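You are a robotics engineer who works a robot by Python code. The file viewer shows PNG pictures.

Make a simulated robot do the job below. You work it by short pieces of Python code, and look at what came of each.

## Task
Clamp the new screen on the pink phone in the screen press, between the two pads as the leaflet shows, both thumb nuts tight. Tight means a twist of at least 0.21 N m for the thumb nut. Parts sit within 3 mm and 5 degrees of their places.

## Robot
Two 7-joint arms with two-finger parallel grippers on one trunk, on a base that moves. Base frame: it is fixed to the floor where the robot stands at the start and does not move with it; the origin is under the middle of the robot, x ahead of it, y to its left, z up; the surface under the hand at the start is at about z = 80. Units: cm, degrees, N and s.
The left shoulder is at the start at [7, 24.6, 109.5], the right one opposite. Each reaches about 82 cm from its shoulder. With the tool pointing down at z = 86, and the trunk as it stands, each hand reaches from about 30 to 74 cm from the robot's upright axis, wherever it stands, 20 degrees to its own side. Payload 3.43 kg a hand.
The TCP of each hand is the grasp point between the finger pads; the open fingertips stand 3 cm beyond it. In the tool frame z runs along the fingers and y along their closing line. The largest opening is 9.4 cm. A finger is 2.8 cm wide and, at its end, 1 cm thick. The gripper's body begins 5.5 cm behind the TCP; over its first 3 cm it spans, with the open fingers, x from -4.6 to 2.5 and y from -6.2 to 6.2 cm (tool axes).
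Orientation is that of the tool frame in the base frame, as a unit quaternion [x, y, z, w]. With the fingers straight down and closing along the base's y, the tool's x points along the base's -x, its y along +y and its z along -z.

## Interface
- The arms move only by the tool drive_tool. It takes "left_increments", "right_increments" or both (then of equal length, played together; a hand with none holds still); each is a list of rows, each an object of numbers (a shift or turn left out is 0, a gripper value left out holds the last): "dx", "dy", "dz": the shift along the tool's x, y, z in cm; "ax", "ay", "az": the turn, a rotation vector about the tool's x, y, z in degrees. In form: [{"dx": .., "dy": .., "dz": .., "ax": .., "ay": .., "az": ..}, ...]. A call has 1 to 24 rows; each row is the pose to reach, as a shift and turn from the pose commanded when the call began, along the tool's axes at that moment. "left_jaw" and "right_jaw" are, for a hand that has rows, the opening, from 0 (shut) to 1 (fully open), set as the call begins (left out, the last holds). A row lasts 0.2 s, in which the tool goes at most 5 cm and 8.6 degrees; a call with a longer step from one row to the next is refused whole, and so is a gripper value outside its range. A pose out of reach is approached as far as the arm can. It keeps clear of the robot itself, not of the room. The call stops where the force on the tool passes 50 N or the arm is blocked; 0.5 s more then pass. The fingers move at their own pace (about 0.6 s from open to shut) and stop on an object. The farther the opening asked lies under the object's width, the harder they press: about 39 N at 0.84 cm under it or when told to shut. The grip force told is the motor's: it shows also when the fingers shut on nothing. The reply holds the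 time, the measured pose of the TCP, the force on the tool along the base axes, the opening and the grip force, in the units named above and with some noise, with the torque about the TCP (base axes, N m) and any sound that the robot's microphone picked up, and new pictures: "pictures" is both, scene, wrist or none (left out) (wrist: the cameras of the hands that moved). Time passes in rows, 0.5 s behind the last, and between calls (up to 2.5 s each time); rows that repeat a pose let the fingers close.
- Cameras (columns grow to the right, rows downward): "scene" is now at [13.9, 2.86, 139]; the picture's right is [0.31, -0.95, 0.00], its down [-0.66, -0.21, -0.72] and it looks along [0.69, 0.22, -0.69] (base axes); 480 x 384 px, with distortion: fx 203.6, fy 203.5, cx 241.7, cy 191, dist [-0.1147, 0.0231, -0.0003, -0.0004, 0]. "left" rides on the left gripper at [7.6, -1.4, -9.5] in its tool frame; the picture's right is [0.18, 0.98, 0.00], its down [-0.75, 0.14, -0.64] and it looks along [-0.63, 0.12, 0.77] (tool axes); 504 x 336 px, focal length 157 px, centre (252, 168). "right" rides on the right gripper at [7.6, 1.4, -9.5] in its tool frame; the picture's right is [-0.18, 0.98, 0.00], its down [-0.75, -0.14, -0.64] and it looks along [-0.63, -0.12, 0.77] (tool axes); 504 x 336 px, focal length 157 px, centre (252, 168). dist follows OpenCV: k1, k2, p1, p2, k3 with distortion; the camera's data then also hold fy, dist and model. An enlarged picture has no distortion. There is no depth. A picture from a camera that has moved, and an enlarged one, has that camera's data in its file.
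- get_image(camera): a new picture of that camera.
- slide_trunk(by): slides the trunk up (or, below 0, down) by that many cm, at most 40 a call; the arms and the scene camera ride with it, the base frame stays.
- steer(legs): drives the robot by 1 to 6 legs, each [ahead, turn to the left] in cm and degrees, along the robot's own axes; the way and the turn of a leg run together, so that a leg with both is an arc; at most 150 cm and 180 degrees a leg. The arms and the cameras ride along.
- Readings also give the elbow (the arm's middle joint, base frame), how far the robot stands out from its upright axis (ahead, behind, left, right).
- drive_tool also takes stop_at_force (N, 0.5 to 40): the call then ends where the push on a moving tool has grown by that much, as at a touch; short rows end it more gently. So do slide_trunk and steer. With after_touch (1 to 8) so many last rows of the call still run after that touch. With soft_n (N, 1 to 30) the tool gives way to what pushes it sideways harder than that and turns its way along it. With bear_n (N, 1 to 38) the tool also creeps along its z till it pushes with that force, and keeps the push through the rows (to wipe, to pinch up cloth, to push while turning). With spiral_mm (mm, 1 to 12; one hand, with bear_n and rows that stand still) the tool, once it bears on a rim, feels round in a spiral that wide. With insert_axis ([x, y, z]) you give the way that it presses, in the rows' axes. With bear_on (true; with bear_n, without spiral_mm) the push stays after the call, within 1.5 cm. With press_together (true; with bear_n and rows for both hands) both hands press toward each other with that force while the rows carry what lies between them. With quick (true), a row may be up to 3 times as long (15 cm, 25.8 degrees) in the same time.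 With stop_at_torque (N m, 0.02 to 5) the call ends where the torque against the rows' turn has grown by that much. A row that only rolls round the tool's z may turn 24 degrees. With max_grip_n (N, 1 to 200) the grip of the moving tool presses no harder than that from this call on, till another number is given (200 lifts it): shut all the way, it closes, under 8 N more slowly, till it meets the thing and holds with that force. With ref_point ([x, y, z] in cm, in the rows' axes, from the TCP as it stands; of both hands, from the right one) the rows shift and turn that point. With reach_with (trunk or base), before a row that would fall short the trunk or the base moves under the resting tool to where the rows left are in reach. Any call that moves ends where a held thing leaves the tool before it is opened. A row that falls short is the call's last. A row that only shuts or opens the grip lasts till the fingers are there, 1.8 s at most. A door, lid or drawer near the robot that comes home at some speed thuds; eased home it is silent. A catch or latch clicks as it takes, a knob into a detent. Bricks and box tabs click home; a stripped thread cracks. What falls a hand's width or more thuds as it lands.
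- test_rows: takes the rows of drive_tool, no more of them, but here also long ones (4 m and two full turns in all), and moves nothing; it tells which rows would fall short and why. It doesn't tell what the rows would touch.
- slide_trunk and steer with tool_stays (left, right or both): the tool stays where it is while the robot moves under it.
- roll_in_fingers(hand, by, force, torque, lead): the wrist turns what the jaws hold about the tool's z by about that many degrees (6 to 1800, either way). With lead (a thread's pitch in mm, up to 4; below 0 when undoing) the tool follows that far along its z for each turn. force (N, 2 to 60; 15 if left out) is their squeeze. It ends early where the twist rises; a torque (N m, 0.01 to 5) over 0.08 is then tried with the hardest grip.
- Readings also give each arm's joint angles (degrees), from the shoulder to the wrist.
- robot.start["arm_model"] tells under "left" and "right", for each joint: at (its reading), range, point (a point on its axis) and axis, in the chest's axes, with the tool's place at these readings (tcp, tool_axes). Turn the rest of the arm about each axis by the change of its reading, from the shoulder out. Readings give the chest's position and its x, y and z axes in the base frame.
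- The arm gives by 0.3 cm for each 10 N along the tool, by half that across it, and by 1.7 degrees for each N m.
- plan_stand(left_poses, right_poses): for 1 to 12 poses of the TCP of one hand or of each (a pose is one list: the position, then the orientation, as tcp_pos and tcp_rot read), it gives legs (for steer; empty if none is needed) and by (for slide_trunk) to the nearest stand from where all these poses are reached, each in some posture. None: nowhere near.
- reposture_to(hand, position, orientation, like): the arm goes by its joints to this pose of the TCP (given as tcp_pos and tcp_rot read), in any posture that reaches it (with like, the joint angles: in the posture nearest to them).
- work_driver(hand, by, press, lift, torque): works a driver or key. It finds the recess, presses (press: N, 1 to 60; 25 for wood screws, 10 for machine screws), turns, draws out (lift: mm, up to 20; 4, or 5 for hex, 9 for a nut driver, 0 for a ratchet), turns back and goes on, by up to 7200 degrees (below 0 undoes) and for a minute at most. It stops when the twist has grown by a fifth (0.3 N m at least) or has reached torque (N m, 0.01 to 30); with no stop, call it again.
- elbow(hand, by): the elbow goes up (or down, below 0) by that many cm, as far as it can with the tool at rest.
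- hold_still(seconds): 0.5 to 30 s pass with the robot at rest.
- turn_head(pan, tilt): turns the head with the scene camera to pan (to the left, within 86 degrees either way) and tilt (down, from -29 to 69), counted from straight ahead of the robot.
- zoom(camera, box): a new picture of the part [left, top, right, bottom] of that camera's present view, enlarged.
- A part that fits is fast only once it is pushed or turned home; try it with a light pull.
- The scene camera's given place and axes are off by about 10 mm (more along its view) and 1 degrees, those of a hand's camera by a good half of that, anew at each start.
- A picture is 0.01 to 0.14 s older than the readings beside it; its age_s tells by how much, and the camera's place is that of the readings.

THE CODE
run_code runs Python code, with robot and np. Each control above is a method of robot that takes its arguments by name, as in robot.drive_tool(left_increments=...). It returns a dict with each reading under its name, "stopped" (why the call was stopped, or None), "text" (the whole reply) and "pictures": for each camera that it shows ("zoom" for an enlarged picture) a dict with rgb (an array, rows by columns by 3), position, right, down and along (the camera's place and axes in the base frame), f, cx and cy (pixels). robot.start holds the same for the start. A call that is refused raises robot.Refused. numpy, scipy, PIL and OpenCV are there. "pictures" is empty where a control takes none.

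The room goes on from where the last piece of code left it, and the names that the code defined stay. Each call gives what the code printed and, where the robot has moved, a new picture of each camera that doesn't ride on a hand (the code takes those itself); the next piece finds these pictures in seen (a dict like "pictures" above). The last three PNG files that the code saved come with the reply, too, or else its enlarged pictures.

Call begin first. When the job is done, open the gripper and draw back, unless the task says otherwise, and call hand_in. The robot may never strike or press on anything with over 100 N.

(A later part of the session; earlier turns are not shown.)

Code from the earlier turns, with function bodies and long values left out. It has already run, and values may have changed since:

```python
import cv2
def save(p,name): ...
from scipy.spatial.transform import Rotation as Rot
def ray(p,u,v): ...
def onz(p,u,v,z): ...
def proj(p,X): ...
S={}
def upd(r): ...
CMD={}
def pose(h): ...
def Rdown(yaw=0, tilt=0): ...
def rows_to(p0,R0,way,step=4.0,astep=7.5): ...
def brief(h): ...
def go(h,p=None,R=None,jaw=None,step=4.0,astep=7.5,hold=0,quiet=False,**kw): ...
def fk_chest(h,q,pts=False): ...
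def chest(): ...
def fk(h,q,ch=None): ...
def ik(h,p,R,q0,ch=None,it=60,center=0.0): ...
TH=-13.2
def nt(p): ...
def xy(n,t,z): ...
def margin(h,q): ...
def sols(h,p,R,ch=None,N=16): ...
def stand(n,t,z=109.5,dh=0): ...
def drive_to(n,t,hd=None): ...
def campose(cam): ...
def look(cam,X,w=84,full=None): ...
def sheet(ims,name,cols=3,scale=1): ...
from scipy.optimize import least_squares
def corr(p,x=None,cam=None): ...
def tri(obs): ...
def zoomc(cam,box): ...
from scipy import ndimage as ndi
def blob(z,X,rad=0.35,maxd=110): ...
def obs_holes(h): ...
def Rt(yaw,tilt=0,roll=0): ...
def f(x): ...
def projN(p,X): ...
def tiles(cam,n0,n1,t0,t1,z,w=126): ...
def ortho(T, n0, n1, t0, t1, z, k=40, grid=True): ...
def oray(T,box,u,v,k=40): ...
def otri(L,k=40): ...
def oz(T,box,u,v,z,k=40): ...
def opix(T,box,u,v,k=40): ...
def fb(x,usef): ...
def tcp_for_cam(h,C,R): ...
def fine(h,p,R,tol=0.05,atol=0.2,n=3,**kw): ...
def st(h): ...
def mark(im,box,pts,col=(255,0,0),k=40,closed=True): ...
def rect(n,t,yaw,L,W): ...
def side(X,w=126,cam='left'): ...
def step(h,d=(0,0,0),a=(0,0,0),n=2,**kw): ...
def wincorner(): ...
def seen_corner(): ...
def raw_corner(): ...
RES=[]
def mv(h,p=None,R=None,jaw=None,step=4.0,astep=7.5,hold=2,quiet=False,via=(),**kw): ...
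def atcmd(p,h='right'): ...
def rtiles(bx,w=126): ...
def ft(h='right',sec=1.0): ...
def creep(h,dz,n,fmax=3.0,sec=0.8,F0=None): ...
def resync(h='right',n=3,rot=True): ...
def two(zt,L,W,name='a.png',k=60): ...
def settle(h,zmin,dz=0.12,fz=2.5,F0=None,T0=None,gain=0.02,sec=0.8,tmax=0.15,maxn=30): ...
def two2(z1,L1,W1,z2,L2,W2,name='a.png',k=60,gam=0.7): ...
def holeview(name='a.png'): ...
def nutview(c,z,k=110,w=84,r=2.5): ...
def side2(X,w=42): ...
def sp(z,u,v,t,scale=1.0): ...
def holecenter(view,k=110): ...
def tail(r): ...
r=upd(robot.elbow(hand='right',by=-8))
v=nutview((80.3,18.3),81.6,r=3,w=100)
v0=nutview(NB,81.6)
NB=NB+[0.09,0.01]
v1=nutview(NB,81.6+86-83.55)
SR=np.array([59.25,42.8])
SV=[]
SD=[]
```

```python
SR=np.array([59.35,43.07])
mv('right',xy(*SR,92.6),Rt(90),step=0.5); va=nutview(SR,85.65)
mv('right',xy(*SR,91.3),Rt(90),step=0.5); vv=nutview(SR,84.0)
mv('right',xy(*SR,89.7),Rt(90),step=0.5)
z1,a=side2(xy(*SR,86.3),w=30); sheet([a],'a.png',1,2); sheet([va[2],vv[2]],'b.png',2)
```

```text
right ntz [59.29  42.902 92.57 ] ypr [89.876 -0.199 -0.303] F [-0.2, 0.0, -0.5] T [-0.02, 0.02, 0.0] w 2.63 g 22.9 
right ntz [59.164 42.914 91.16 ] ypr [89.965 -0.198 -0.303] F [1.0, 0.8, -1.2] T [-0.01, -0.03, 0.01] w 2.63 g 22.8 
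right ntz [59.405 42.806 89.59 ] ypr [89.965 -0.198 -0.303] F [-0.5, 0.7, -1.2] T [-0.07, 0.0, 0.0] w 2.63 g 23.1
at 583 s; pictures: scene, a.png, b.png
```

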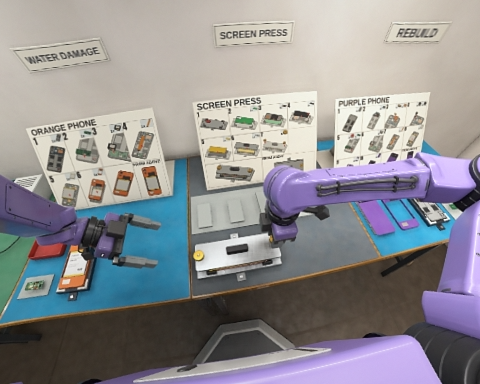

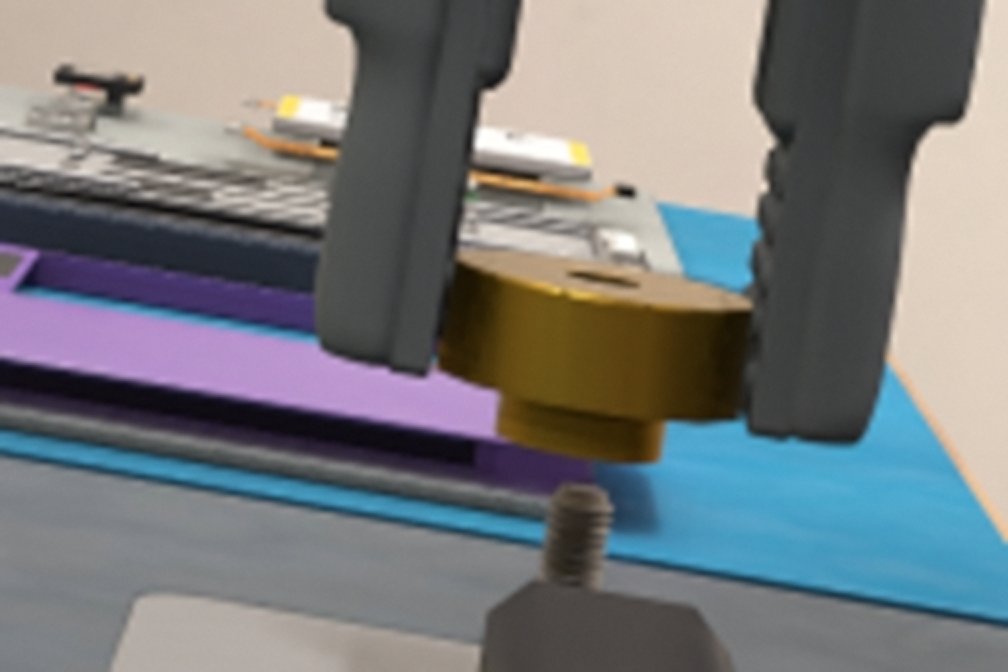

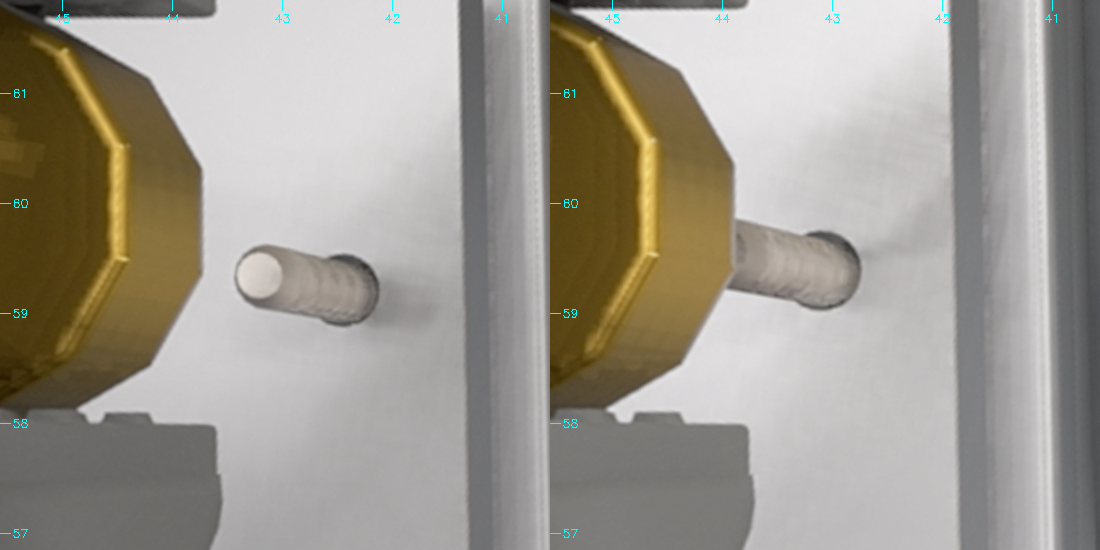

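```python
SR=np.array([59.29,43.09])
mv('right',xy(*SR,89.45),Rt(90),step=0.25)
F0n,T0n=ft(sec=3); print(F0n,T0n)
settle('right',87.3,dz=0.1,fz=2.5,F0=(F0n+[0,0,-0.5])/2,T0=T0n,tmax=0.3,maxn=36)
z1,a=side2(xy(*SR,85.3),w=30); sheet([a,zoomc('scene',[250,222,295,258])],'a.png',2,1.5)
```

```text
right ntz [59.182 43.011 89.27 ] ypr [89.876 -0.199 -0.303] F [-0.5, -0.4, -0.2] T [-0.01, 0.02, -0.04] w 2.63 g 23.0 
[0.756 0.28  0.8  ] [-0.022 -0.036  0.03 ]
cmd [59.29 43.09 89.35] read z 89.23 F [-0.3 -0.4 -0.4] T [-0.01  0.03 -0.06]
cmd [59.29 43.09 89.25] read z 89.22 F [-0.3  0.1 -0.1] T [ 0.01  0.06 -0.01]
cmd [59.29 43.09 89.15] read z 89.03 F [-0.6 -0.3  0.1] T [-0.    0.05 -0.02]
cmd [59.29 43.09 89.05] read z 88.82 F [-0.2 -0.1 -1. ] T [ 0.01  0.03 -0.03]
cmd [59.29 43.09 88.95] read z 88.76 F [-0.3 -0.8 -1.2] T [ 0.06  0.02 -0.04]
cmd [59.29 43.09 88.85] read z 88.82 F [ 1.3 -0.9 -0.2] T [ 0.01 -0.04 -0.01]
cmd [59.32 43.09 88.75] read z 88.54 F [ 0.1 -3.9 -0.4] T [-0.07  0.02 -0.03]
cmd [59.32 43.01 88.72] read z 88.68 F [ 0.1  0.5 -1. ] T [ 0.02  0.06 -0.03]
cmd [59.32 43.01 88.62] read z 88.53 F [-0.8 -0.2 -0.6] T [ 0.05  0.06 -0.03]
cmd [59.32 43.01 88.52] read z 88.39 F [-0.7 -0.1 -0.6] T [ 0.02 -0.01 -0.03]
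cmd [59.32 43.01 88.42] read z 88.26 F [-0.7 -0.8 -0.6] T [ 0.02  0.03 -0.05]
cmd [59.32 43.01 88.32] read z 88.26 F [-0.3 -0.   0.6] T [ 0.09  0.03 -0.02]
cmd [59.32 43.01 88.22] read z 88.15 F [-0.2  0.  -0.6] T [ 0.05  0.01 -0.03]
cmd [59.32 43.01 88.12] read z 88.15 F [ 0.1  0.1 -0.6] T [ 0.02  0.06 -0.03]
cmd [59.32 43.01 88.02] read z 87.93 F [-1.3  0.3 -0.6] T [ 0.03  0.01 -0.01]
cmd [59.29 43.01 87.92] read z 87.90 F [ 0.9 -0.7 -0.2] T [ 0.03 -0.   -0.01]
cmd [59.29 43.01 87.82] read z 87.90 F [ 0.3 -0.9  2.8] T [-0.    0.01 -0.06]
at 609 s; pictures: scene, a.png
```

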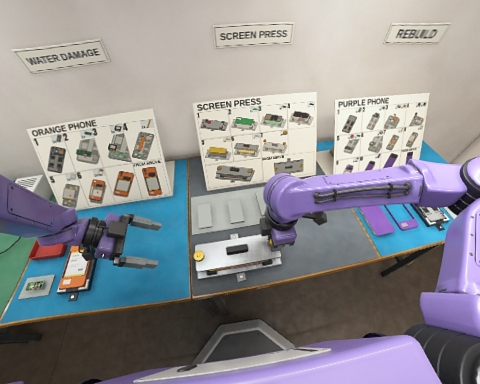

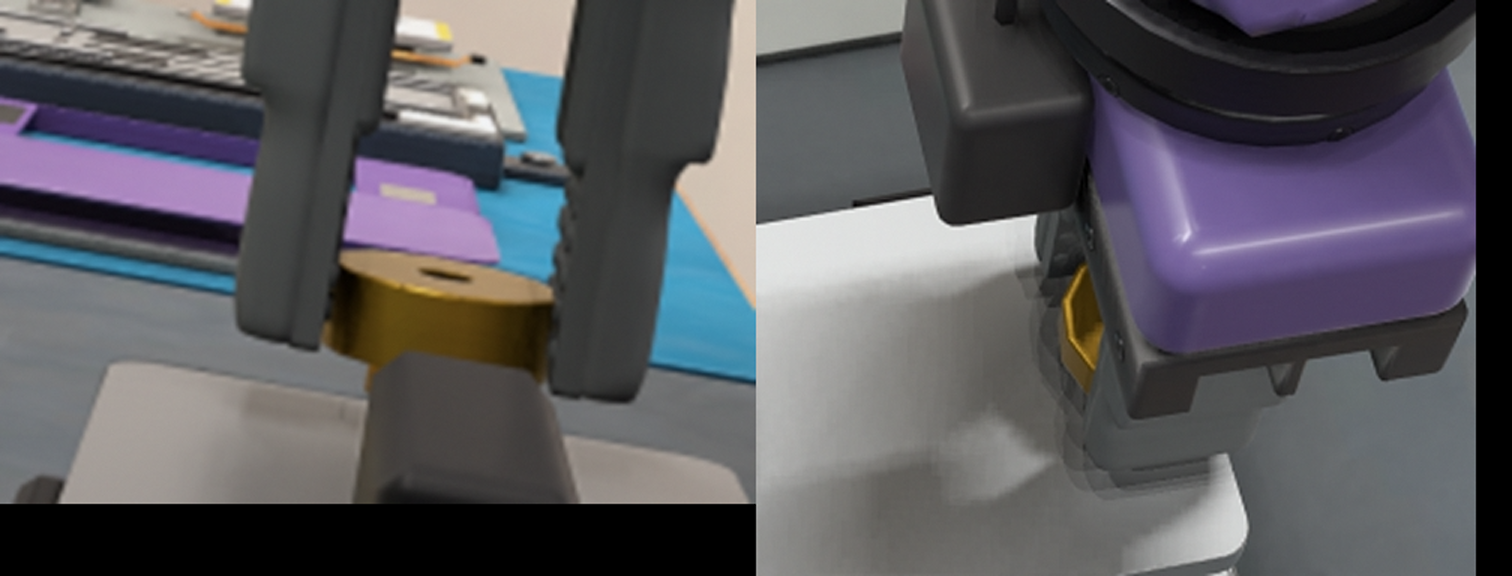

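```python
print(ft(sec=2))
mv('right',jaw=0.42,hold=3)
NV=[]; SR=np.array([59.29,43.02])
for yw in (90,0):
    mv('right',xy(*SR,87.9),Rt(yw),hold=3); NV.append(nutview(SR,85.95))
sheet([v[2] for v in NV],'a.png',2,1.3)
```

```text
(array([ 0.761, -1.054,  3.1  ]), array([ 0.009, -0.039,  0.01 ]))
right ntz [59.171 42.926 87.72 ] ypr [89.966 -0.217 -0.464] F [0.0, -0.1, -0.2] T [-0.03, 0.0, -0.01] w 3.93 g 0.1 
right ntz [59.051 42.867 87.75 ] ypr [89.966 -0.217 -0.464] F [0.3, 0.2, 0.2] T [-0.02, 0.0, 0.03] w 3.93 g 0.0 
right ntz [59.179 42.805 87.8  ] ypr [ 0.229 -0.341  0.039] F [-0.2, -0.3, -1.0] T [0.0, 0.0, 0.02] w 3.93 g 0.2
at 616 s; pictures: scene, a.png
```

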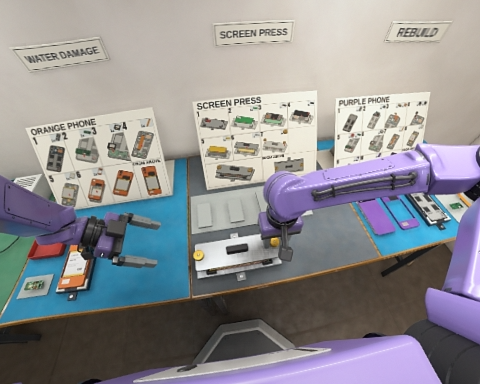

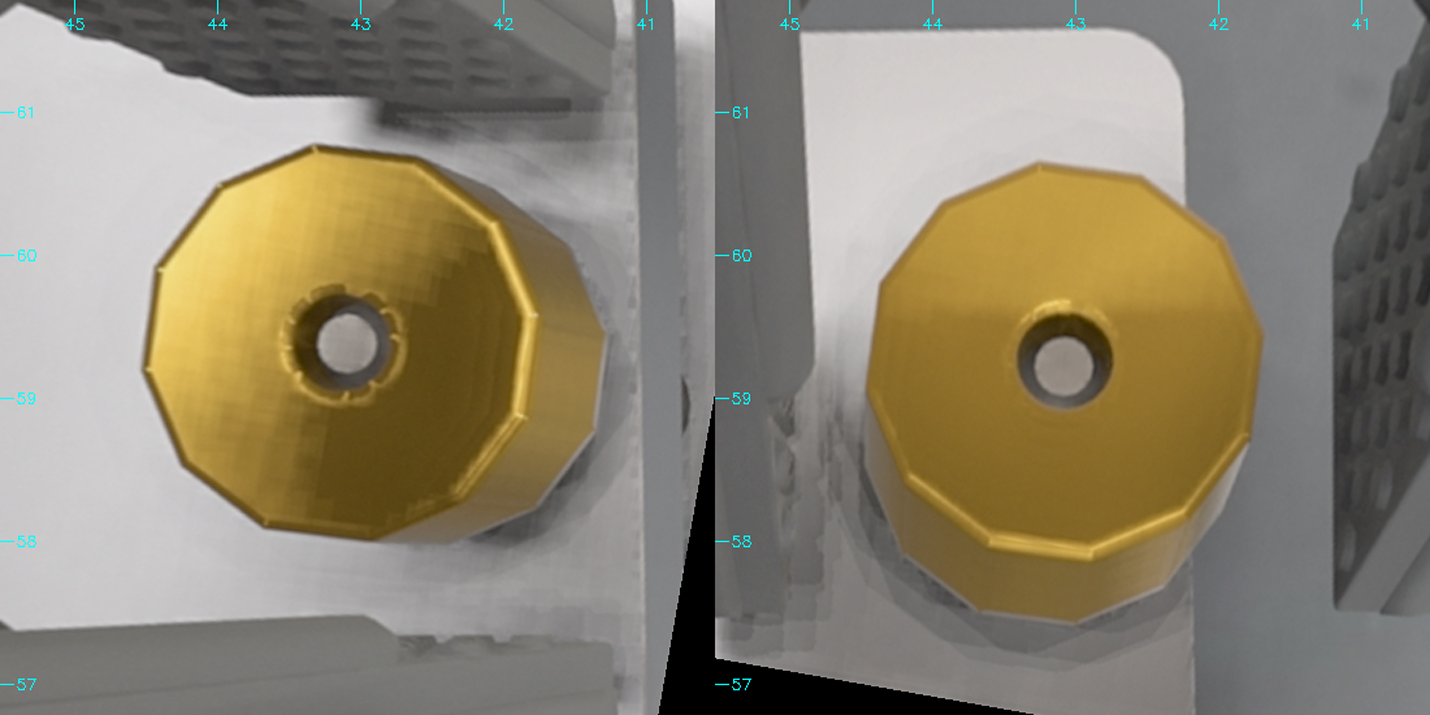

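```python
SR=np.array([59.34,43.07])
mv('right',xy(*SR,87.75),Rt(83),hold=3)
z0_,a0=side2(xy(*SR,85.3),w=30)
r=upd(robot.roll_in_fingers(hand='right',by=360,force=12,lead=1.0,torque=0.05)); tail(r); st('right')
z1,a=side2(xy(*SR,85.3),w=30); sheet([a0,a],'a.png',2,1.5)
```

```text
right ntz [59.361 42.991 87.67 ] ypr [83.157 -0.31  -0.357] F [-0.1, -0.7, -0.3] T [-0.01, 0.01, 0.0] w 3.93 g 0.0 
['clock: 638.9', 'fingers rolled: 360.0', 'strokes: 3']
right ntz [59.103 43.085 87.52 ] ypr [-97.416   0.377   0.261] F [1.0, 0.1, -0.3] T [-0.04, -0.04, 0.02] w 4.18 g 0.0
at 639 s; pictures: scene, a.png
```

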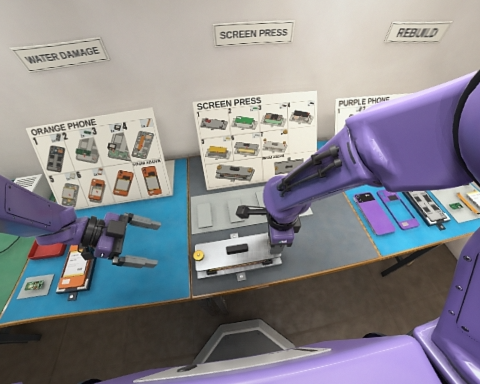

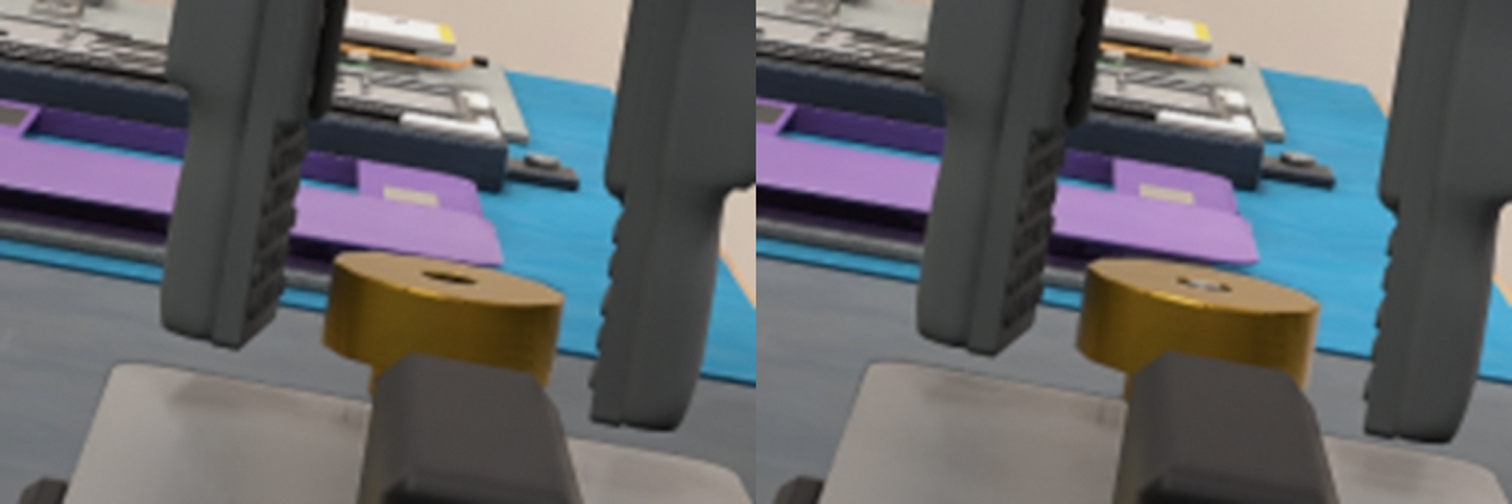

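```python
r=upd(robot.roll_in_fingers(hand='right',by=900,force=12,lead=1.0,torque=0.05)); tail(r); st('right'); print(S['right_joint angles'])
z1,a1=side2(xy(*SR,85.3),w=30); z2,a2=side2(xy(58.8,63.8,85.0)); sheet([a1,a2],'a.png',2,1.5)
```

```text
['clock: 705.6', 'fingers rolled: 900.0', 'strokes: 6']
right ntz [59.159 42.933 87.17 ] ypr [-97.893   0.502   0.483] F [-0.7, -0.1, -0.7] T [-0.04, 0.03, 0.0] w 3.98 g 0.1 
[161.3, -18.0, 17.1, 129.3, 32.1, -33.1, 106.9]
at 706 s; pictures: scene, a.png
```

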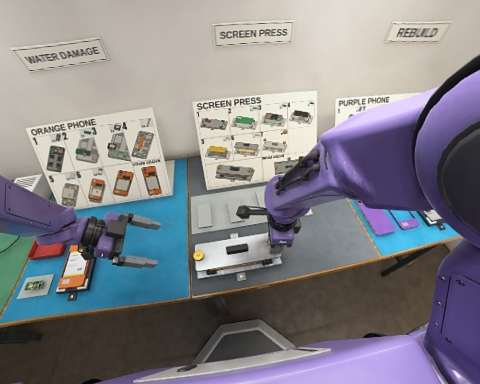

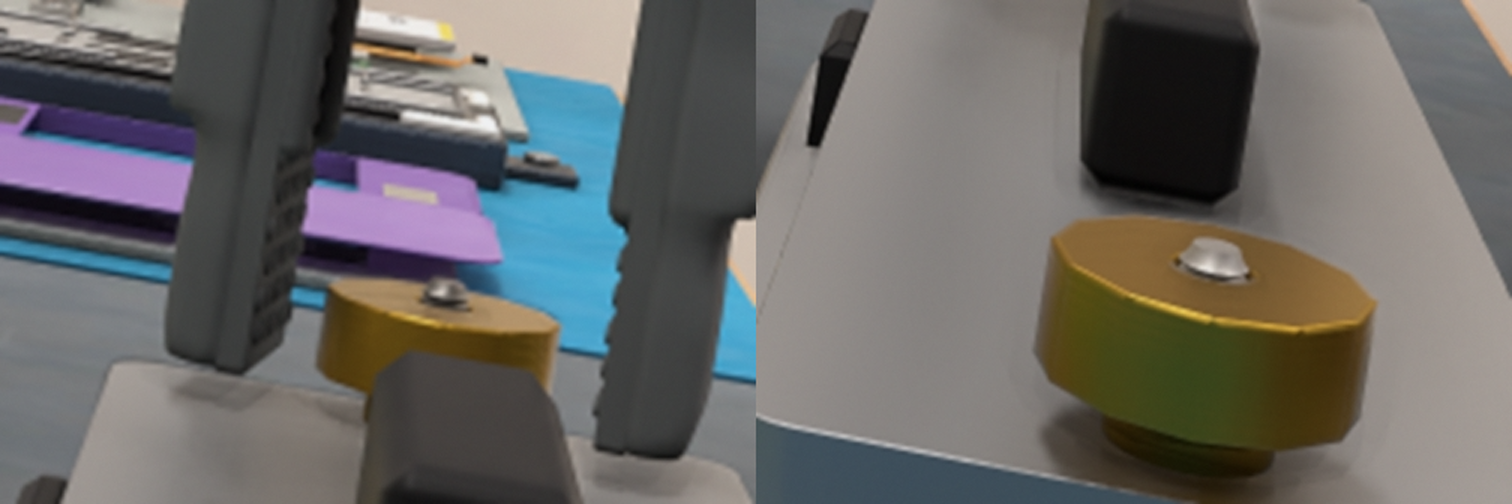

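```python
CMD['right']=pose('right'); p=nt(CMD['right'][0])
mv('right',xy(p[0],p[1],91),step=1.5,jaw=0.45,quiet=True)
mv('right',xy(59.22,42.92,91),Rt(-10),quiet=True)
mv('right',xy(59.22,42.92,91),Rt(83),quiet=True)
r=upd(robot.elbow(hand='right',by=-10)); print(S['right_joint angles'],nt(np.array(S['right_elbow'])))
RES.clear()
mv('right',xy(59.22,42.92,90),quiet=True); mv('right',xy(59.22,42.92,89),quiet=True); print(RES); resync(n=2)
NV=[]; SR=np.array([59.22,42.92])
for yw in (0,90):
    mv('right',xy(*SR,87.45),Rt(yw),hold=3); NV.append(nutview(SR,85.45))
sheet([v[2] for v in NV],'a.png',2,1.3)
```

```text
[117.4, 46.2, 64.8, 128.9, -51.7, -89.4, 19.5] [ 48.786  12.275 118.3  ]
[('right', array([0.018, 0.114, 0.16 ]), array([-0.103,  0.348, -0.004])), ('right', array([0.053, 0.143, 0.18 ]), array([-0.103,  0.348, -0.004]))]
resync [0.035 0.128 0.17 ] [-0.103  0.348 -0.004]
right ntz [59.104 42.818 87.37 ] ypr [-0.24  -0.1    0.127] F [0.2, 0.2, -0.5] T [0.01, 0.03, 0.01] w 4.29 g 0.1 
right ntz [59.133 42.825 87.38 ] ypr [89.877 -0.379 -0.445] F [0.7, 0.0, 0.4] T [-0.01, 0.01, -0.02] w 4.29 g 0.0
at 722 s; pictures: scene, a.png
```

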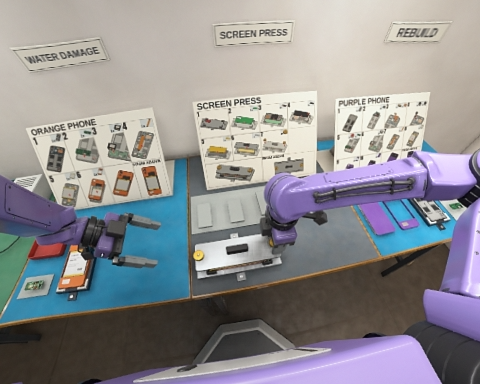

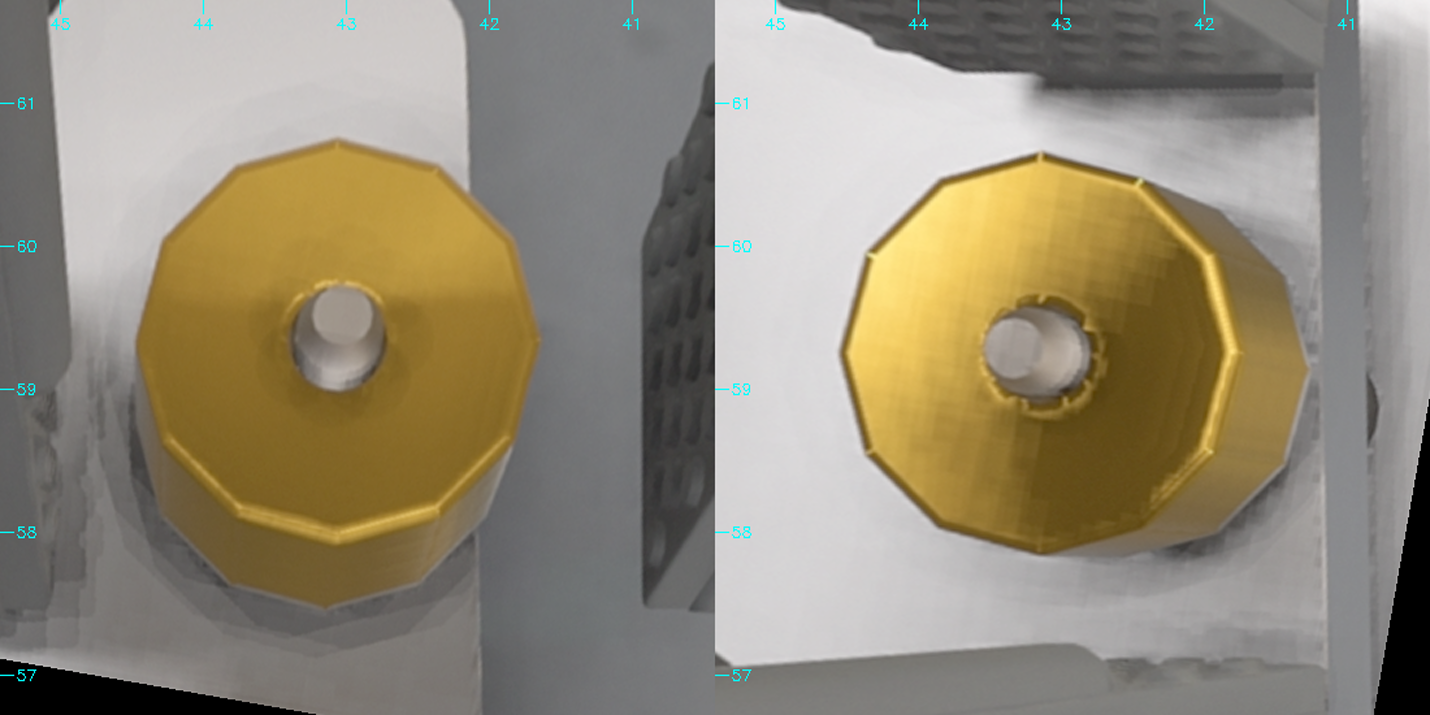

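```python
def tq(n=5):
    L=[]
    for i in range(n): upd(robot.hold_still(seconds=0.5)); L.append(list(S['right_wrist_torque'])+list(S['right_force']))
    L=np.mean(L,0); return L[2],nt(L[3:]),nt(L[:3])
YAW={}
def stroke(c,z,y0,y1,limit,dy=10,grip=45,n=3):
    mv('right',xy(c[0],c[1],z),Rt(y0),hold=2,quiet=True)
    t0=tq(6)[0]
    mv('right',jaw=0.0,hold=6,quiet=True,max_grip_n=grip); print('zero %.3f'%t0,'w',S['right_gripper_width'],'g',S['right_finger_force'],tq(3))
    y=y0
    while y>y1+0.1:
        y=max(y1,y-dy); mv('right',xy(c[0],c[1],z-(y0-y)/3600),Rt(y),hold=0,quiet=True,astep=4)
        T_,F_,_=tq(n); print('yaw %.0f read %.1f Tz %.3f'%(y,(Rot.from_euler('z',-TH,degrees=True)*pose('right')[1]*Rot.from_quat([0,1,0,0]).inv()).as_euler('ZYX',degrees=True)[0],T_-t0),F_.round(1),S['right_gripper_width'])
        if T_-t0>limit or np.linalg.norm(F_)>15: return y,True
    return y,False
SR=np.array([59.25,43.06])
y,hit=stroke(SR,87.45,105,-15,0.06)
```

```text
zero 0.007 w 2.69 g 39.3 (np.float64(0.0033333333333333327), array([-2.738,  0.727,  0.   ]), array([ 0.022, -0.005,  0.003]))
yaw 95 read 95.1 Tz 0.023 [-1.6  0.3 -3.2] 2.69
yaw 85 read 85.2 Tz -0.010 [-1.6  0.1 -3.9] 2.69
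yaw 75 read 74.8 Tz 0.023 [-1.3  0.6 -0.4] 2.69
yaw 65 read 65.0 Tz 0.003 [-1.3  0.5 -0.3] 2.69
yaw 55 read 55.1 Tz 0.027 [-2.   0.5 -0.3] 2.69
yaw 45 read 45.0 Tz -0.003 [-3.9  1.9 -3.3] 2.69
yaw 35 read 34.9 Tz 0.007 [-3.7  0.5 -2.8] 2.69
yaw 25 read 24.8 Tz 0.040 [-3.8 -1.8 -2.3] 2.69
yaw 15 read 15.0 Tz 0.037 [-3.7  1.4 -2.9] 2.69
yaw 5 read 5.2 Tz 0.010 [-3.4  0.6 -2.6] 2.69
yaw -5 read -4.9 Tz 0.027 [-3.2  1.7 -2.3] 2.69
yaw -15 read -14.8 Tz 0.003 [-2.6  1.1 -3.2] 2.69
at 761 s; pictures: scene
```

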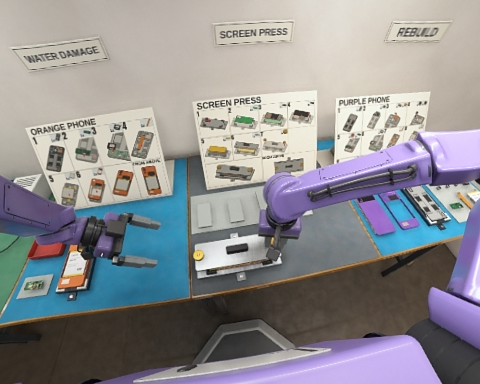

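```python
SR=np.array([59.21,43.07]); zz=87.42
for k in range(2):
    mv('right',jaw=0.45,hold=3,quiet=True)
    y,hit=stroke(SR,zz,105,-15,0.06,dy=15); zz-=0.033
    if hit: break
z1,a1=side2(xy(*SR,85.3),w=30); z2,a2=side2(xy(58.8,63.8,85.0)); sheet([a1,a2],'a.png',2,1.5)
```

```text
zero 0.003 w 2.58 g 39.1 (np.float64(-0.016666666666666666), array([2.909, 0.443, 0.933]), array([-0.071,  0.055, -0.017]))
yaw 90 read 89.9 Tz 0.043 [ 0.2 -0.   0.5] 2.51
yaw 75 read 74.9 Tz 0.023 [ 0.7  2.5 -0.3] 2.51
yaw 60 read 60.1 Tz 0.027 [-0.6  0.   0.1] 2.51
yaw 45 read 45.0 Tz 0.027 [-0.1 -0.2  0.9] 2.51
yaw 30 read 29.9 Tz 0.033 [0.6 2.4 0.8] 2.51
yaw 15 read 14.9 Tz 0.050 [0.8 3.2 0.4] 2.51
yaw 0 read 0.2 Tz 0.000 [ 2.1 -0.7  0.7] 2.51
yaw -15 read -14.9 Tz 0.030 [ 2.9 -0.1  1.3] 2.51
zero -0.005 w 2.65 g 38.9 (np.float64(0.0033333333333333327), array([1.508, 0.285, 0.4  ]), array([ 0.014, -0.031,  0.003]))
yaw 90 read 90.1 Tz 0.068 [ 2.5 -3.8  1. ] 2.65
at 810 s; pictures: scene, a.png
```

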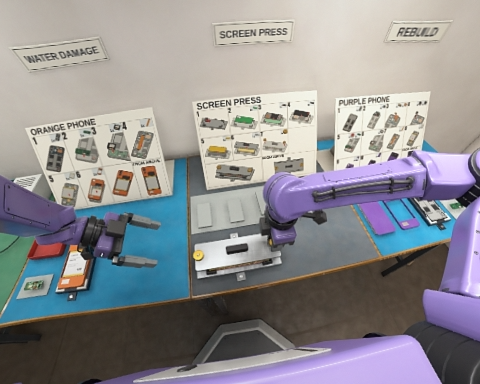

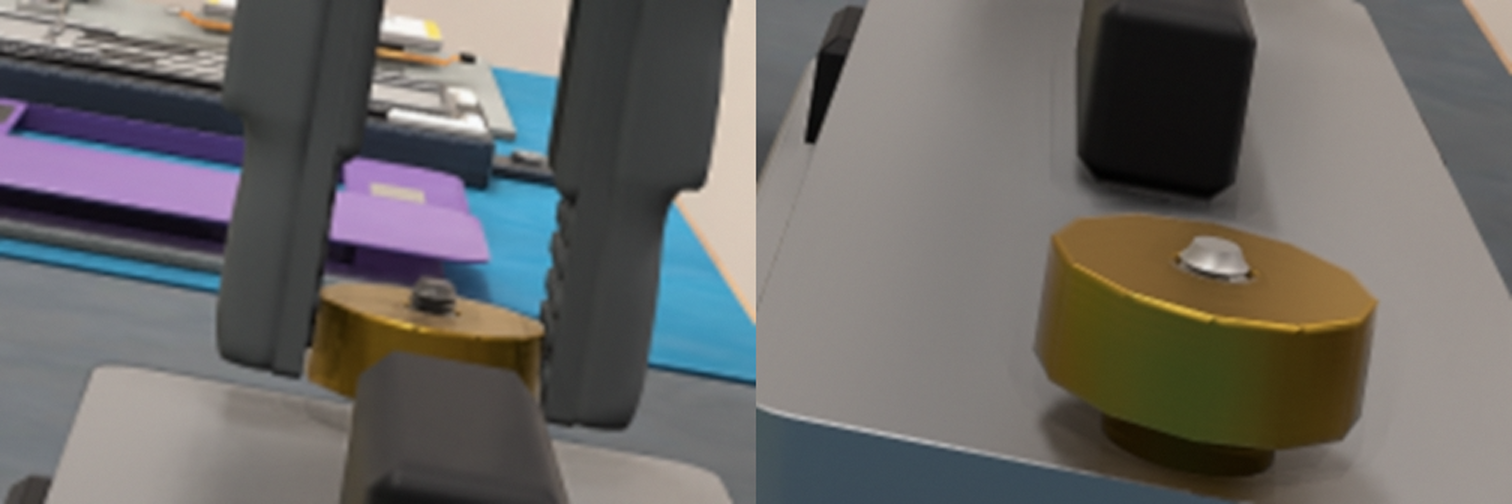

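```python
mv('right',xy(*SR,87.39),Rt(120),hold=1,astep=4); print(tq(3))
mv('right',jaw=0.45,hold=3,quiet=True)
z2,a2=side2(xy(58.8,63.8,85.0))
mv('right',xy(*SR,92),step=1.5,quiet=True)
RES.clear(); SL=np.array([58.78,63.72])
mv('right',xy(*SL,92),Rt(90),step=3,quiet=True); mv('right',xy(*SL,90),quiet=True); mv('right',xy(*SL,89),quiet=True); print(RES); resync(n=2)
NV=[]
for yw in (0,90):
    mv('right',xy(*SL,87.5),Rt(yw),hold=3); NV.append(nutview(SL,85.5))
sheet([v[2] for v in NV],'a.png',2,1.3); sheet([a2],'b.png',1,1.5)
```

```text
right ntz [59.116 42.944 87.5  ] ypr [119.873  -0.113  -0.344] F [0.3, -0.1, 0.6] T [0.02, 0.0, -0.03] w 2.65 g 39.1 
(np.float64(-0.03666666666666667), array([0.174, 0.28 , 0.167]), array([-0.015,  0.007, -0.037]))
[('right', array([-0.047, -0.272,  0.14 ]), array([ 0.303, -0.198, -0.125])), ('right', array([-0.104, -0.07 ,  0.11 ]), array([ 0.303, -0.198, -0.035])), ('right', array([-0.122, -0.259,  0.12 ]), array([ 0.303, -0.198, -0.035]))]
resync [-0.113 -0.164  0.115] [ 0.303 -0.198 -0.035]
right ntz [58.884 63.638 87.62 ] ypr [-0.012  0.101 -0.127] F [-0.9, -0.6, -0.1] T [-0.01, -0.01, 0.01] w 4.24 g 0.0 
right ntz [58.772 63.591 87.6  ] ypr [89.965 -0.09  -0.071] F [0.5, -0.2, -0.4] T [-0.03, 0.01, 0.03] w 4.24 g 0.1
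at 826 s; pictures: scene, a.png, b.png
```

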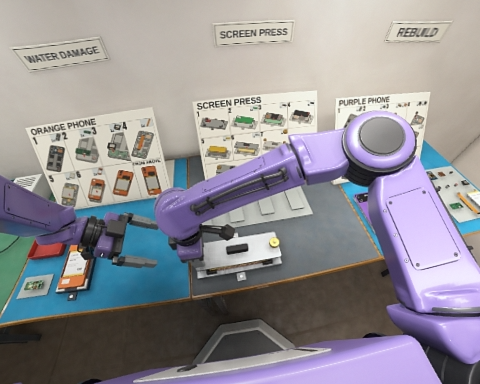

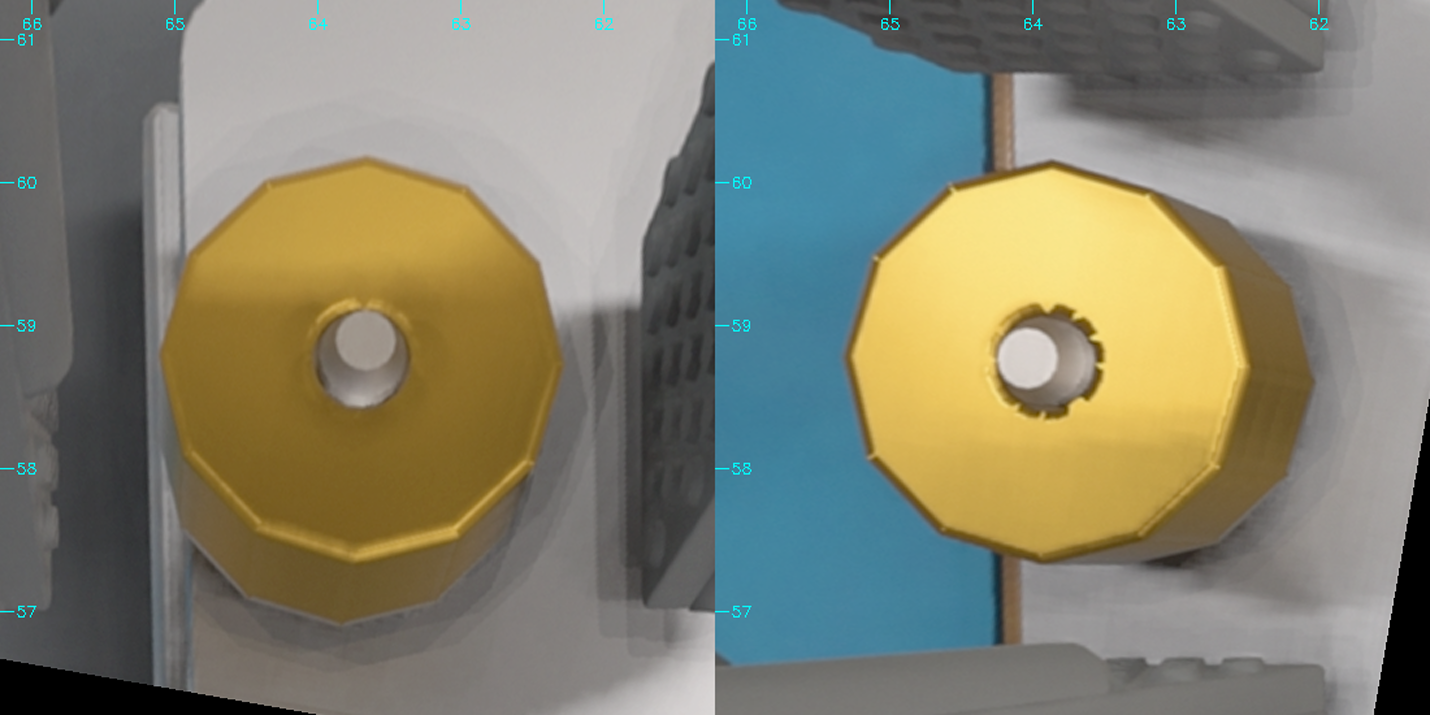

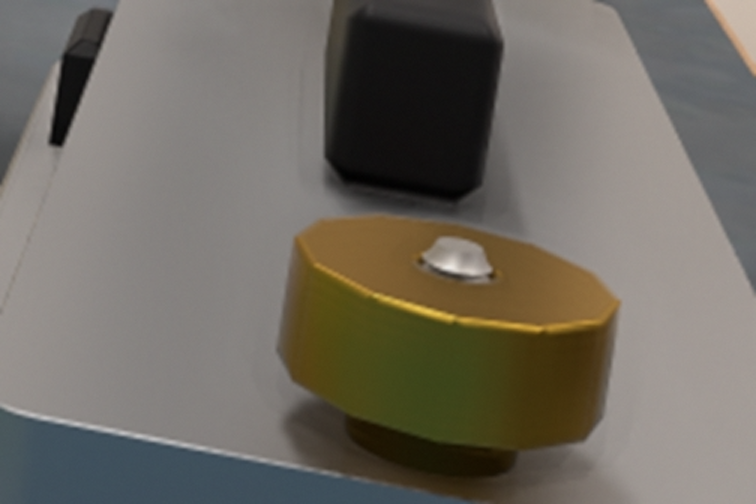

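```python
SL=np.array([58.70,63.78]); zl=87.45; tot=0
for k in range(4):
    y,hit=stroke(SL,zl,104,-16,0.075,dy=20); zl-=(104-y)/3600; tot+=104-y
    if hit: break
    mv('right',jaw=0.45,hold=3,quiet=True)
print(tot,y,hit)
z2,a3=side2(xy(58.8,63.8,85.0)); sheet([a2,a3],'a.png',2,1.5)
```

```text
zero -0.005 w 2.61 g 38.6 (np.float64(-0.016666666666666666), array([-0.53 ,  0.218, -0.133]), array([ 0.005, -0.006, -0.017]))
yaw 84 read 84.1 Tz 0.032 [ 3.  -0.8  0.4] 2.51
yaw 64 read 64.2 Tz 0.005 [-0.6 -0.6 -0.6] 2.51
yaw 44 read 44.1 Tz 0.052 [ 1.3 -3.6  1. ] 2.51
yaw 24 read 24.1 Tz 0.055 [ 1.  -3.3  0.4] 2.51
yaw 4 read 3.9 Tz 0.038 [ 2.6 -0.   0.3] 2.51
yaw -16 read -15.9 Tz 0.042 [ 0.2 -0.3  2.2] 2.51
zero 0.008 w 2.68 g 39.0 (np.float64(0.023333333333333334), array([-1.349,  0.06 ,  0.067]), array([-0.004,  0.016,  0.023]))
yaw 84 read 84.1 Tz 0.015 [ 1.7 -1.4  2.8] 2.68
yaw 64 read 64.1 Tz 0.032 [2.5 2.  3. ] 2.68
yaw 44 read 44.3 Tz 0.015 [-0.  -0.5  3.5] 2.68
yaw 24 read 24.2 Tz 0.012 [ 1.7 -0.9  5.7] 2.68
yaw 4 read 4.0 Tz 0.015 [ 1.8 -0.5  3.7] 2.68
yaw -16 read -15.9 Tz 0.005 [ 1.5 -1.3  5.7] 2.68
zero 0.005 w 2.65 g 38.7 (np.float64(0.006666666666666667), array([-0.111,  0.179,  0.233]), array([-0.008,  0.005,  0.007]))
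yaw 84 read 84.2 Tz 0.022 [-0.5 -0.1  0.1] 2.65
yaw 64 read 64.3 Tz 0.012 [ 2.8 -0.7  0.1] 2.65
yaw 44 read 44.3 Tz 0.002 [-0.7 -0.5  0.8] 2.65
yaw 24 read 24.2 Tz 0.028 [ 2.9 -0.7  1. ] 2.65
yaw 4 read 3.9 Tz 0.028 [-0.3 -0.2  0.3] 2.65
yaw -16 read -16.0 Tz 0.022 [-0.2 -0.4 -0.1] 2.65
zero -0.003 w 2.51 g 39.0 (np.float64(-5.782411586589357e-19), array([-0.92 , -0.456,  0.467]), array([ 0.005,  0.022, -0.   ]))
yaw 84 read 84.1 Tz 0.063 [-3.5 -0.1 -0.5] 2.51
yaw 64 read 63.9 Tz 0.050 [ 2.2 -0.8  3.3] 2.51
yaw 44 read 44.1 Tz 0.067 [-0.2 -1.5  2.8] 2.51
yaw 24 read 24.2 Tz 0.063 [ 2.5 -0.3  0.4] 2.51
yaw 4 read 3.9 Tz 0.043 [ 2.8 -1.1  3.6] 2.51
yaw -16 read -16.1 Tz 0.063 [ 2.2 -1.2  3.4] 2.51
480 -16 False
at 946 s; pictures: scene, a.png
```

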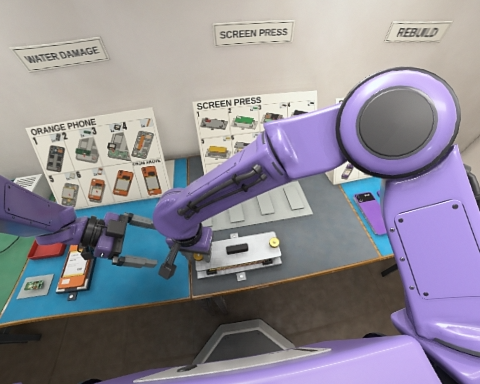

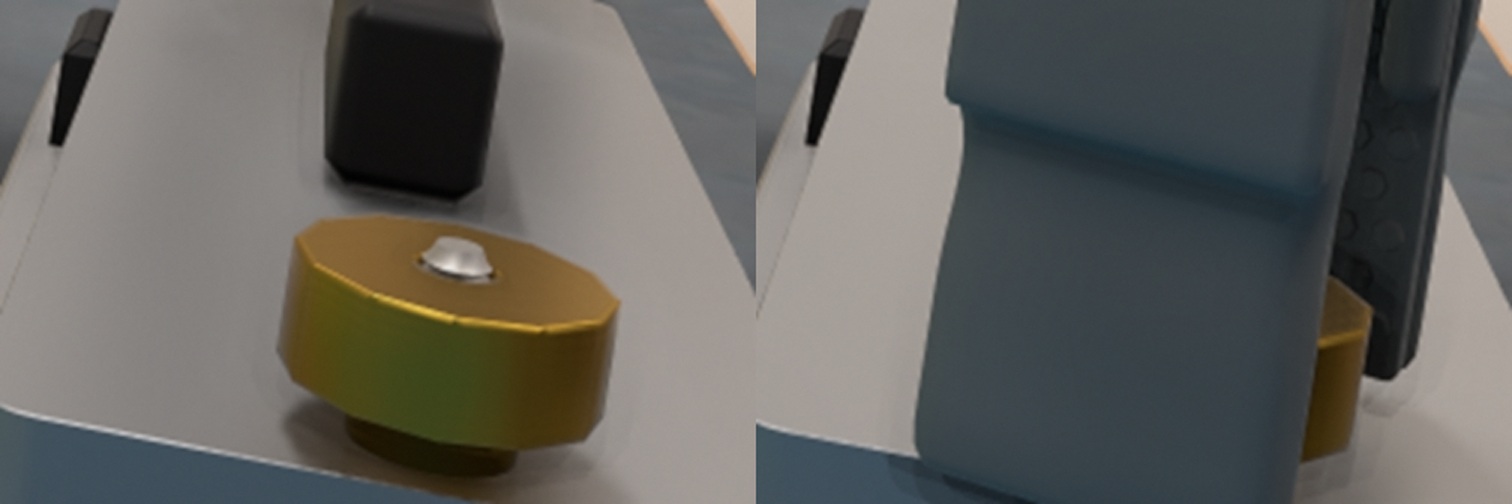

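```python
mv('right',jaw=0.45,hold=3,quiet=True)
SL=np.array([58.72,63.77])
y,hit=stroke(SL,zl+0.03,104,-16,0.11,dy=8,grip=200,n=4); print(y,hit)
```

```text
zero 0.008 w 2.64 g 39.0 (np.float64(0.0), array([ 0.523, -0.186,  0.133]), array([ 0.003, -0.013,  0.   ]))
yaw 96 read 96.3 Tz 0.062 [-0.5 -0.4 -0.1] 2.64
yaw 88 read 88.1 Tz 0.057 [-1.5 -3.1 -0.3] 2.64
yaw 80 read 80.2 Tz 0.039 [-1.1 -0.6  0.2] 2.64
yaw 72 read 72.0 Tz 0.079 [ 2.2 -1.1  0.8] 2.64
yaw 64 read 64.1 Tz 0.027 [-0.2 -0.   0.2] 2.64
yaw 56 read 56.3 Tz 0.052 [ 2.6 -1.1 -0.1] 2.64
yaw 48 read 48.1 Tz 0.067 [-0.2  0.1  0.5] 2.64
yaw 40 read 40.3 Tz 0.069 [-0.6  0.4  0.5] 2.64
yaw 32 read 32.2 Tz 0.099 [-0.4 -0.   0.8] 2.64
yaw 24 read 24.3 Tz 0.082 [-1.1 -2.8  0.3] 2.64
yaw 16 read 16.3 Tz 0.072 [-1.  -0.2 -0.3] 2.64
yaw 8 read 8.0 Tz 0.077 [-1.2 -0.2  0.1] 2.64
yaw 0 read 0.3 Tz 0.069 [-0.2 -0.5  0.4] 2.64
yaw -8 read -7.7 Tz 0.074 [-0.8 -0.3  0. ] 2.64
yaw -16 read -15.6 Tz 0.084 [-0.7 -0.3 -0.4] 2.64
-16 False
at 1001 s; pictures: scene
```

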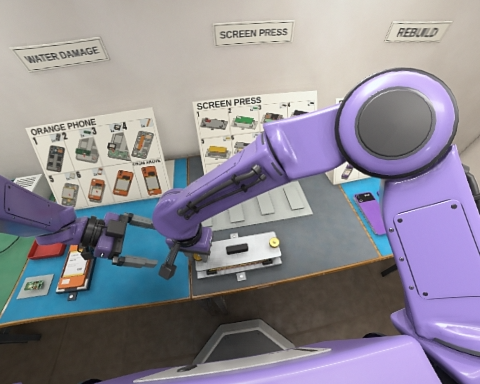

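```python
def fitnut(view,k=110):
    T,bx,im=view; f=im.astype(np.float32); m=((f[...,0]-f[...,2]>45)&(f[...,1]>0.72*f[...,0])&(f[...,1]-f[...,2]>38))
    yy,xx=np.mgrid[:m.shape[0],:m.shape[1]]; m&=np.hypot(xx-275,yy-275)<215
    m=ndi.binary_opening(m,iterations=1); lab,n=ndi.label(m); m=lab==(np.argmax(np.bincount(lab.ravel())[1:])+1)
    hull=cv2.convexHull(np.argwhere(m)[:,::-1].astype(np.int32)); hm=np.zeros(m.shape,np.uint8); cv2.fillConvexPoly(hm,hull,1)
    C=cv2.findContours(hm,cv2.RETR_EXTERNAL,cv2.CHAIN_APPROX_NONE)[0][0][:,0]+0.5
    P=np.c_[bx[1]-C[:,1]/k,bx[3]-C[:,0]/k]; c0=np.array([(bx[0]+bx[1])/2,(bx[2]+bx[3])/2]); cam=nt(corr(T[0])['position'])[:2]; d=(c0-cam)/np.linalg.norm(c0-cam)
    P=P[(P-c0)@d>0.15]
    def res(x):
        q=P-x[:2]; a=np.degrees(np.arctan2(q[:,1],q[:,0])); return np.hypot(*q.T)*np.cos(np.radians((a-x[2]+15)%30-15))-x[3]
    best=min((least_squares(res,[c0[0],c0[1],a0,1.36],loss='soft_l1',f_scale=0.01) for a0 in(0,10,20)),key=lambda s:s.cost)
    return best.x,np.sqrt(np.mean(best.fun**2))
def goto_nut(c,z,ztop):
    p=nt(CMD['right'][0]); mv('right',jaw=0.45,hold=3,quiet=True)
    mv('right',xy(p[0],p[1],91.5),step=2,quiet=True,hold=0)
    mv('right',xy(c[0],c[1],91.5),Rt(0),step=3,quiet=True,hold=1)
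    mv('right',xy(c[0],c[1],89.2),step=1,quiet=True,hold=2)
    v=nutview(c,ztop); x,e=fitnut(v); c=np.array([x[0]-0.08,x[1]]); print('first',x,e)
    A=[];ims=[]
    for yw in (0,90):
        mv('right',xy(c[0],c[1],z),Rt(yw),step=0.7,hold=3,quiet=True); v=nutview(c,ztop); x,e=fitnut(v); A.append(x); ims.append(v[2]); print(yw,x,e)
    st('right')
    d=A[1][:2]-A[0][:2]; ef=(-d[0]+d[1])/2; el=(-d[0]-d[1])/2; C=A[0][:2]-[ef,el]; C=(C+np.array([A[1][0],A[0][1]]))/2
    ph=np.degrees(np.angle(np.exp(12j*np.radians([A[0][2],A[1][2]])).mean()))/12
    sheet(ims,'a.png',2); print('centre',C,'flat yaw',ph%30+90); return C,ph%30+90
mv('right',jaw=0.45,hold=3,quiet=True)
SR,yR=goto_nut(np.array([59.15,42.95]),87.35,85.35)
```

```text
first [59.11  42.808  6.202  1.357] 0.0029898158341160742
0 [59.132 42.893  6.197  1.36 ] 0.0029617191498277568
90 [59.208 43.004  6.141  1.342] 0.0033048532417464184
right ntz [59.11  42.881 87.34 ] ypr [89.965  0.142 -0.18 ] F [-1.5, -0.2, -0.3] T [-0.01, 0.02, -0.02] w 4.24 g 0.0 
centre [59.161 42.94 ] flat yaw 96.16885539727035
at 1012 s; pictures: scene, a.png
```

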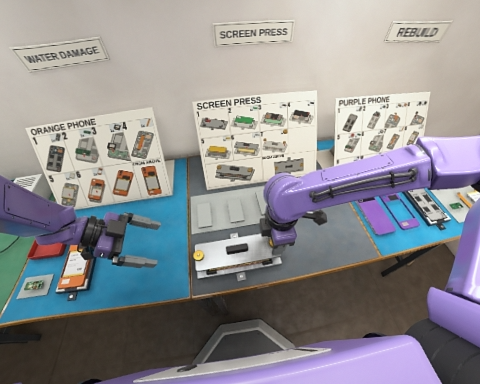

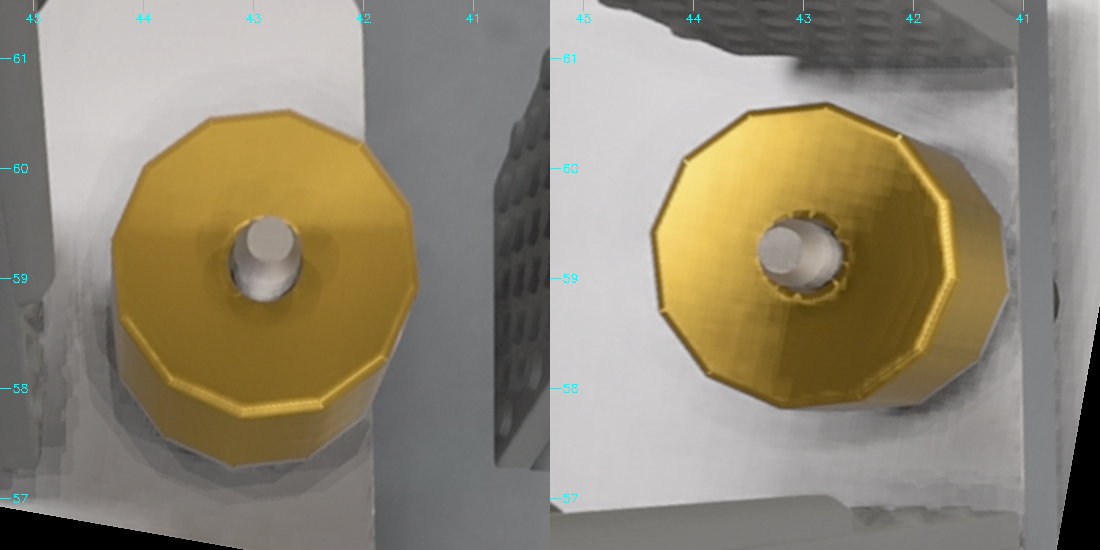

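```python
zr=87.35; totR=1485; totL=1590
for k in range(2):
    y,hit=stroke(SR,zr,yR,yR-120,0.17,dy=20,grip=200,n=4); zr-=(yR-y)/3600; totR+=yR-y
    if hit: break
    mv('right',jaw=0.45,hold=3,quiet=True)
print(totR,y,hit)
z2,a3=side2(xy(58.8,63.8,85.0)); z1,a1=side2(xy(*SR,85.3),w=30); sheet([a3,a1],'a.png',2,1.5)
```

```text
zero -0.015 w 2.58 g 39.3 (np.float64(-0.02), array([ 0.651, -0.292,  0.333]), array([ 0.025, -0.018, -0.02 ]))
yaw 76 read 76.4 Tz 0.107 [-0.3 -0.2  0.2] 2.5
yaw 56 read 56.4 Tz 0.120 [-3.   0.7  0.4] 2.5
yaw 36 read 36.3 Tz 0.105 [-0.2 -0.2  0. ] 2.5
yaw 16 read 16.4 Tz 0.102 [-0.3 -0.1  0.3] 2.49
yaw -4 read -3.7 Tz 0.122 [-2.9  0.2  0.3] 2.49
yaw -24 read -23.6 Tz 0.118 [-0.1 -0.1  0.3] 2.49
zero -0.008 w 2.66 g 39.2 (np.float64(0.023333333333333334), array([-0.735, -0.515,  0.2  ]), array([-0.025,  0.018,  0.023]))
yaw 76 read 76.3 Tz 0.143 [-0.7  0.2 -0.1] 2.66
yaw 56 read 56.1 Tz 0.108 [-0.6  0.4  0.1] 2.69
yaw 36 read 36.3 Tz 0.146 [ 3.1 -0.3  0.6] 2.5
yaw 16 read 16.3 Tz 0.143 [-0.1 -0.2  0.3] 2.49
yaw -4 read -3.5 Tz 0.158 [ 0.7 -0.1  0.3] 2.49
yaw -24 read -22.9 Tz 0.416 [-0.1 -0.7 -0.1] 2.68
1725.0 -23.83114460272965 True
at 1074 s; pictures: scene, a.png
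```

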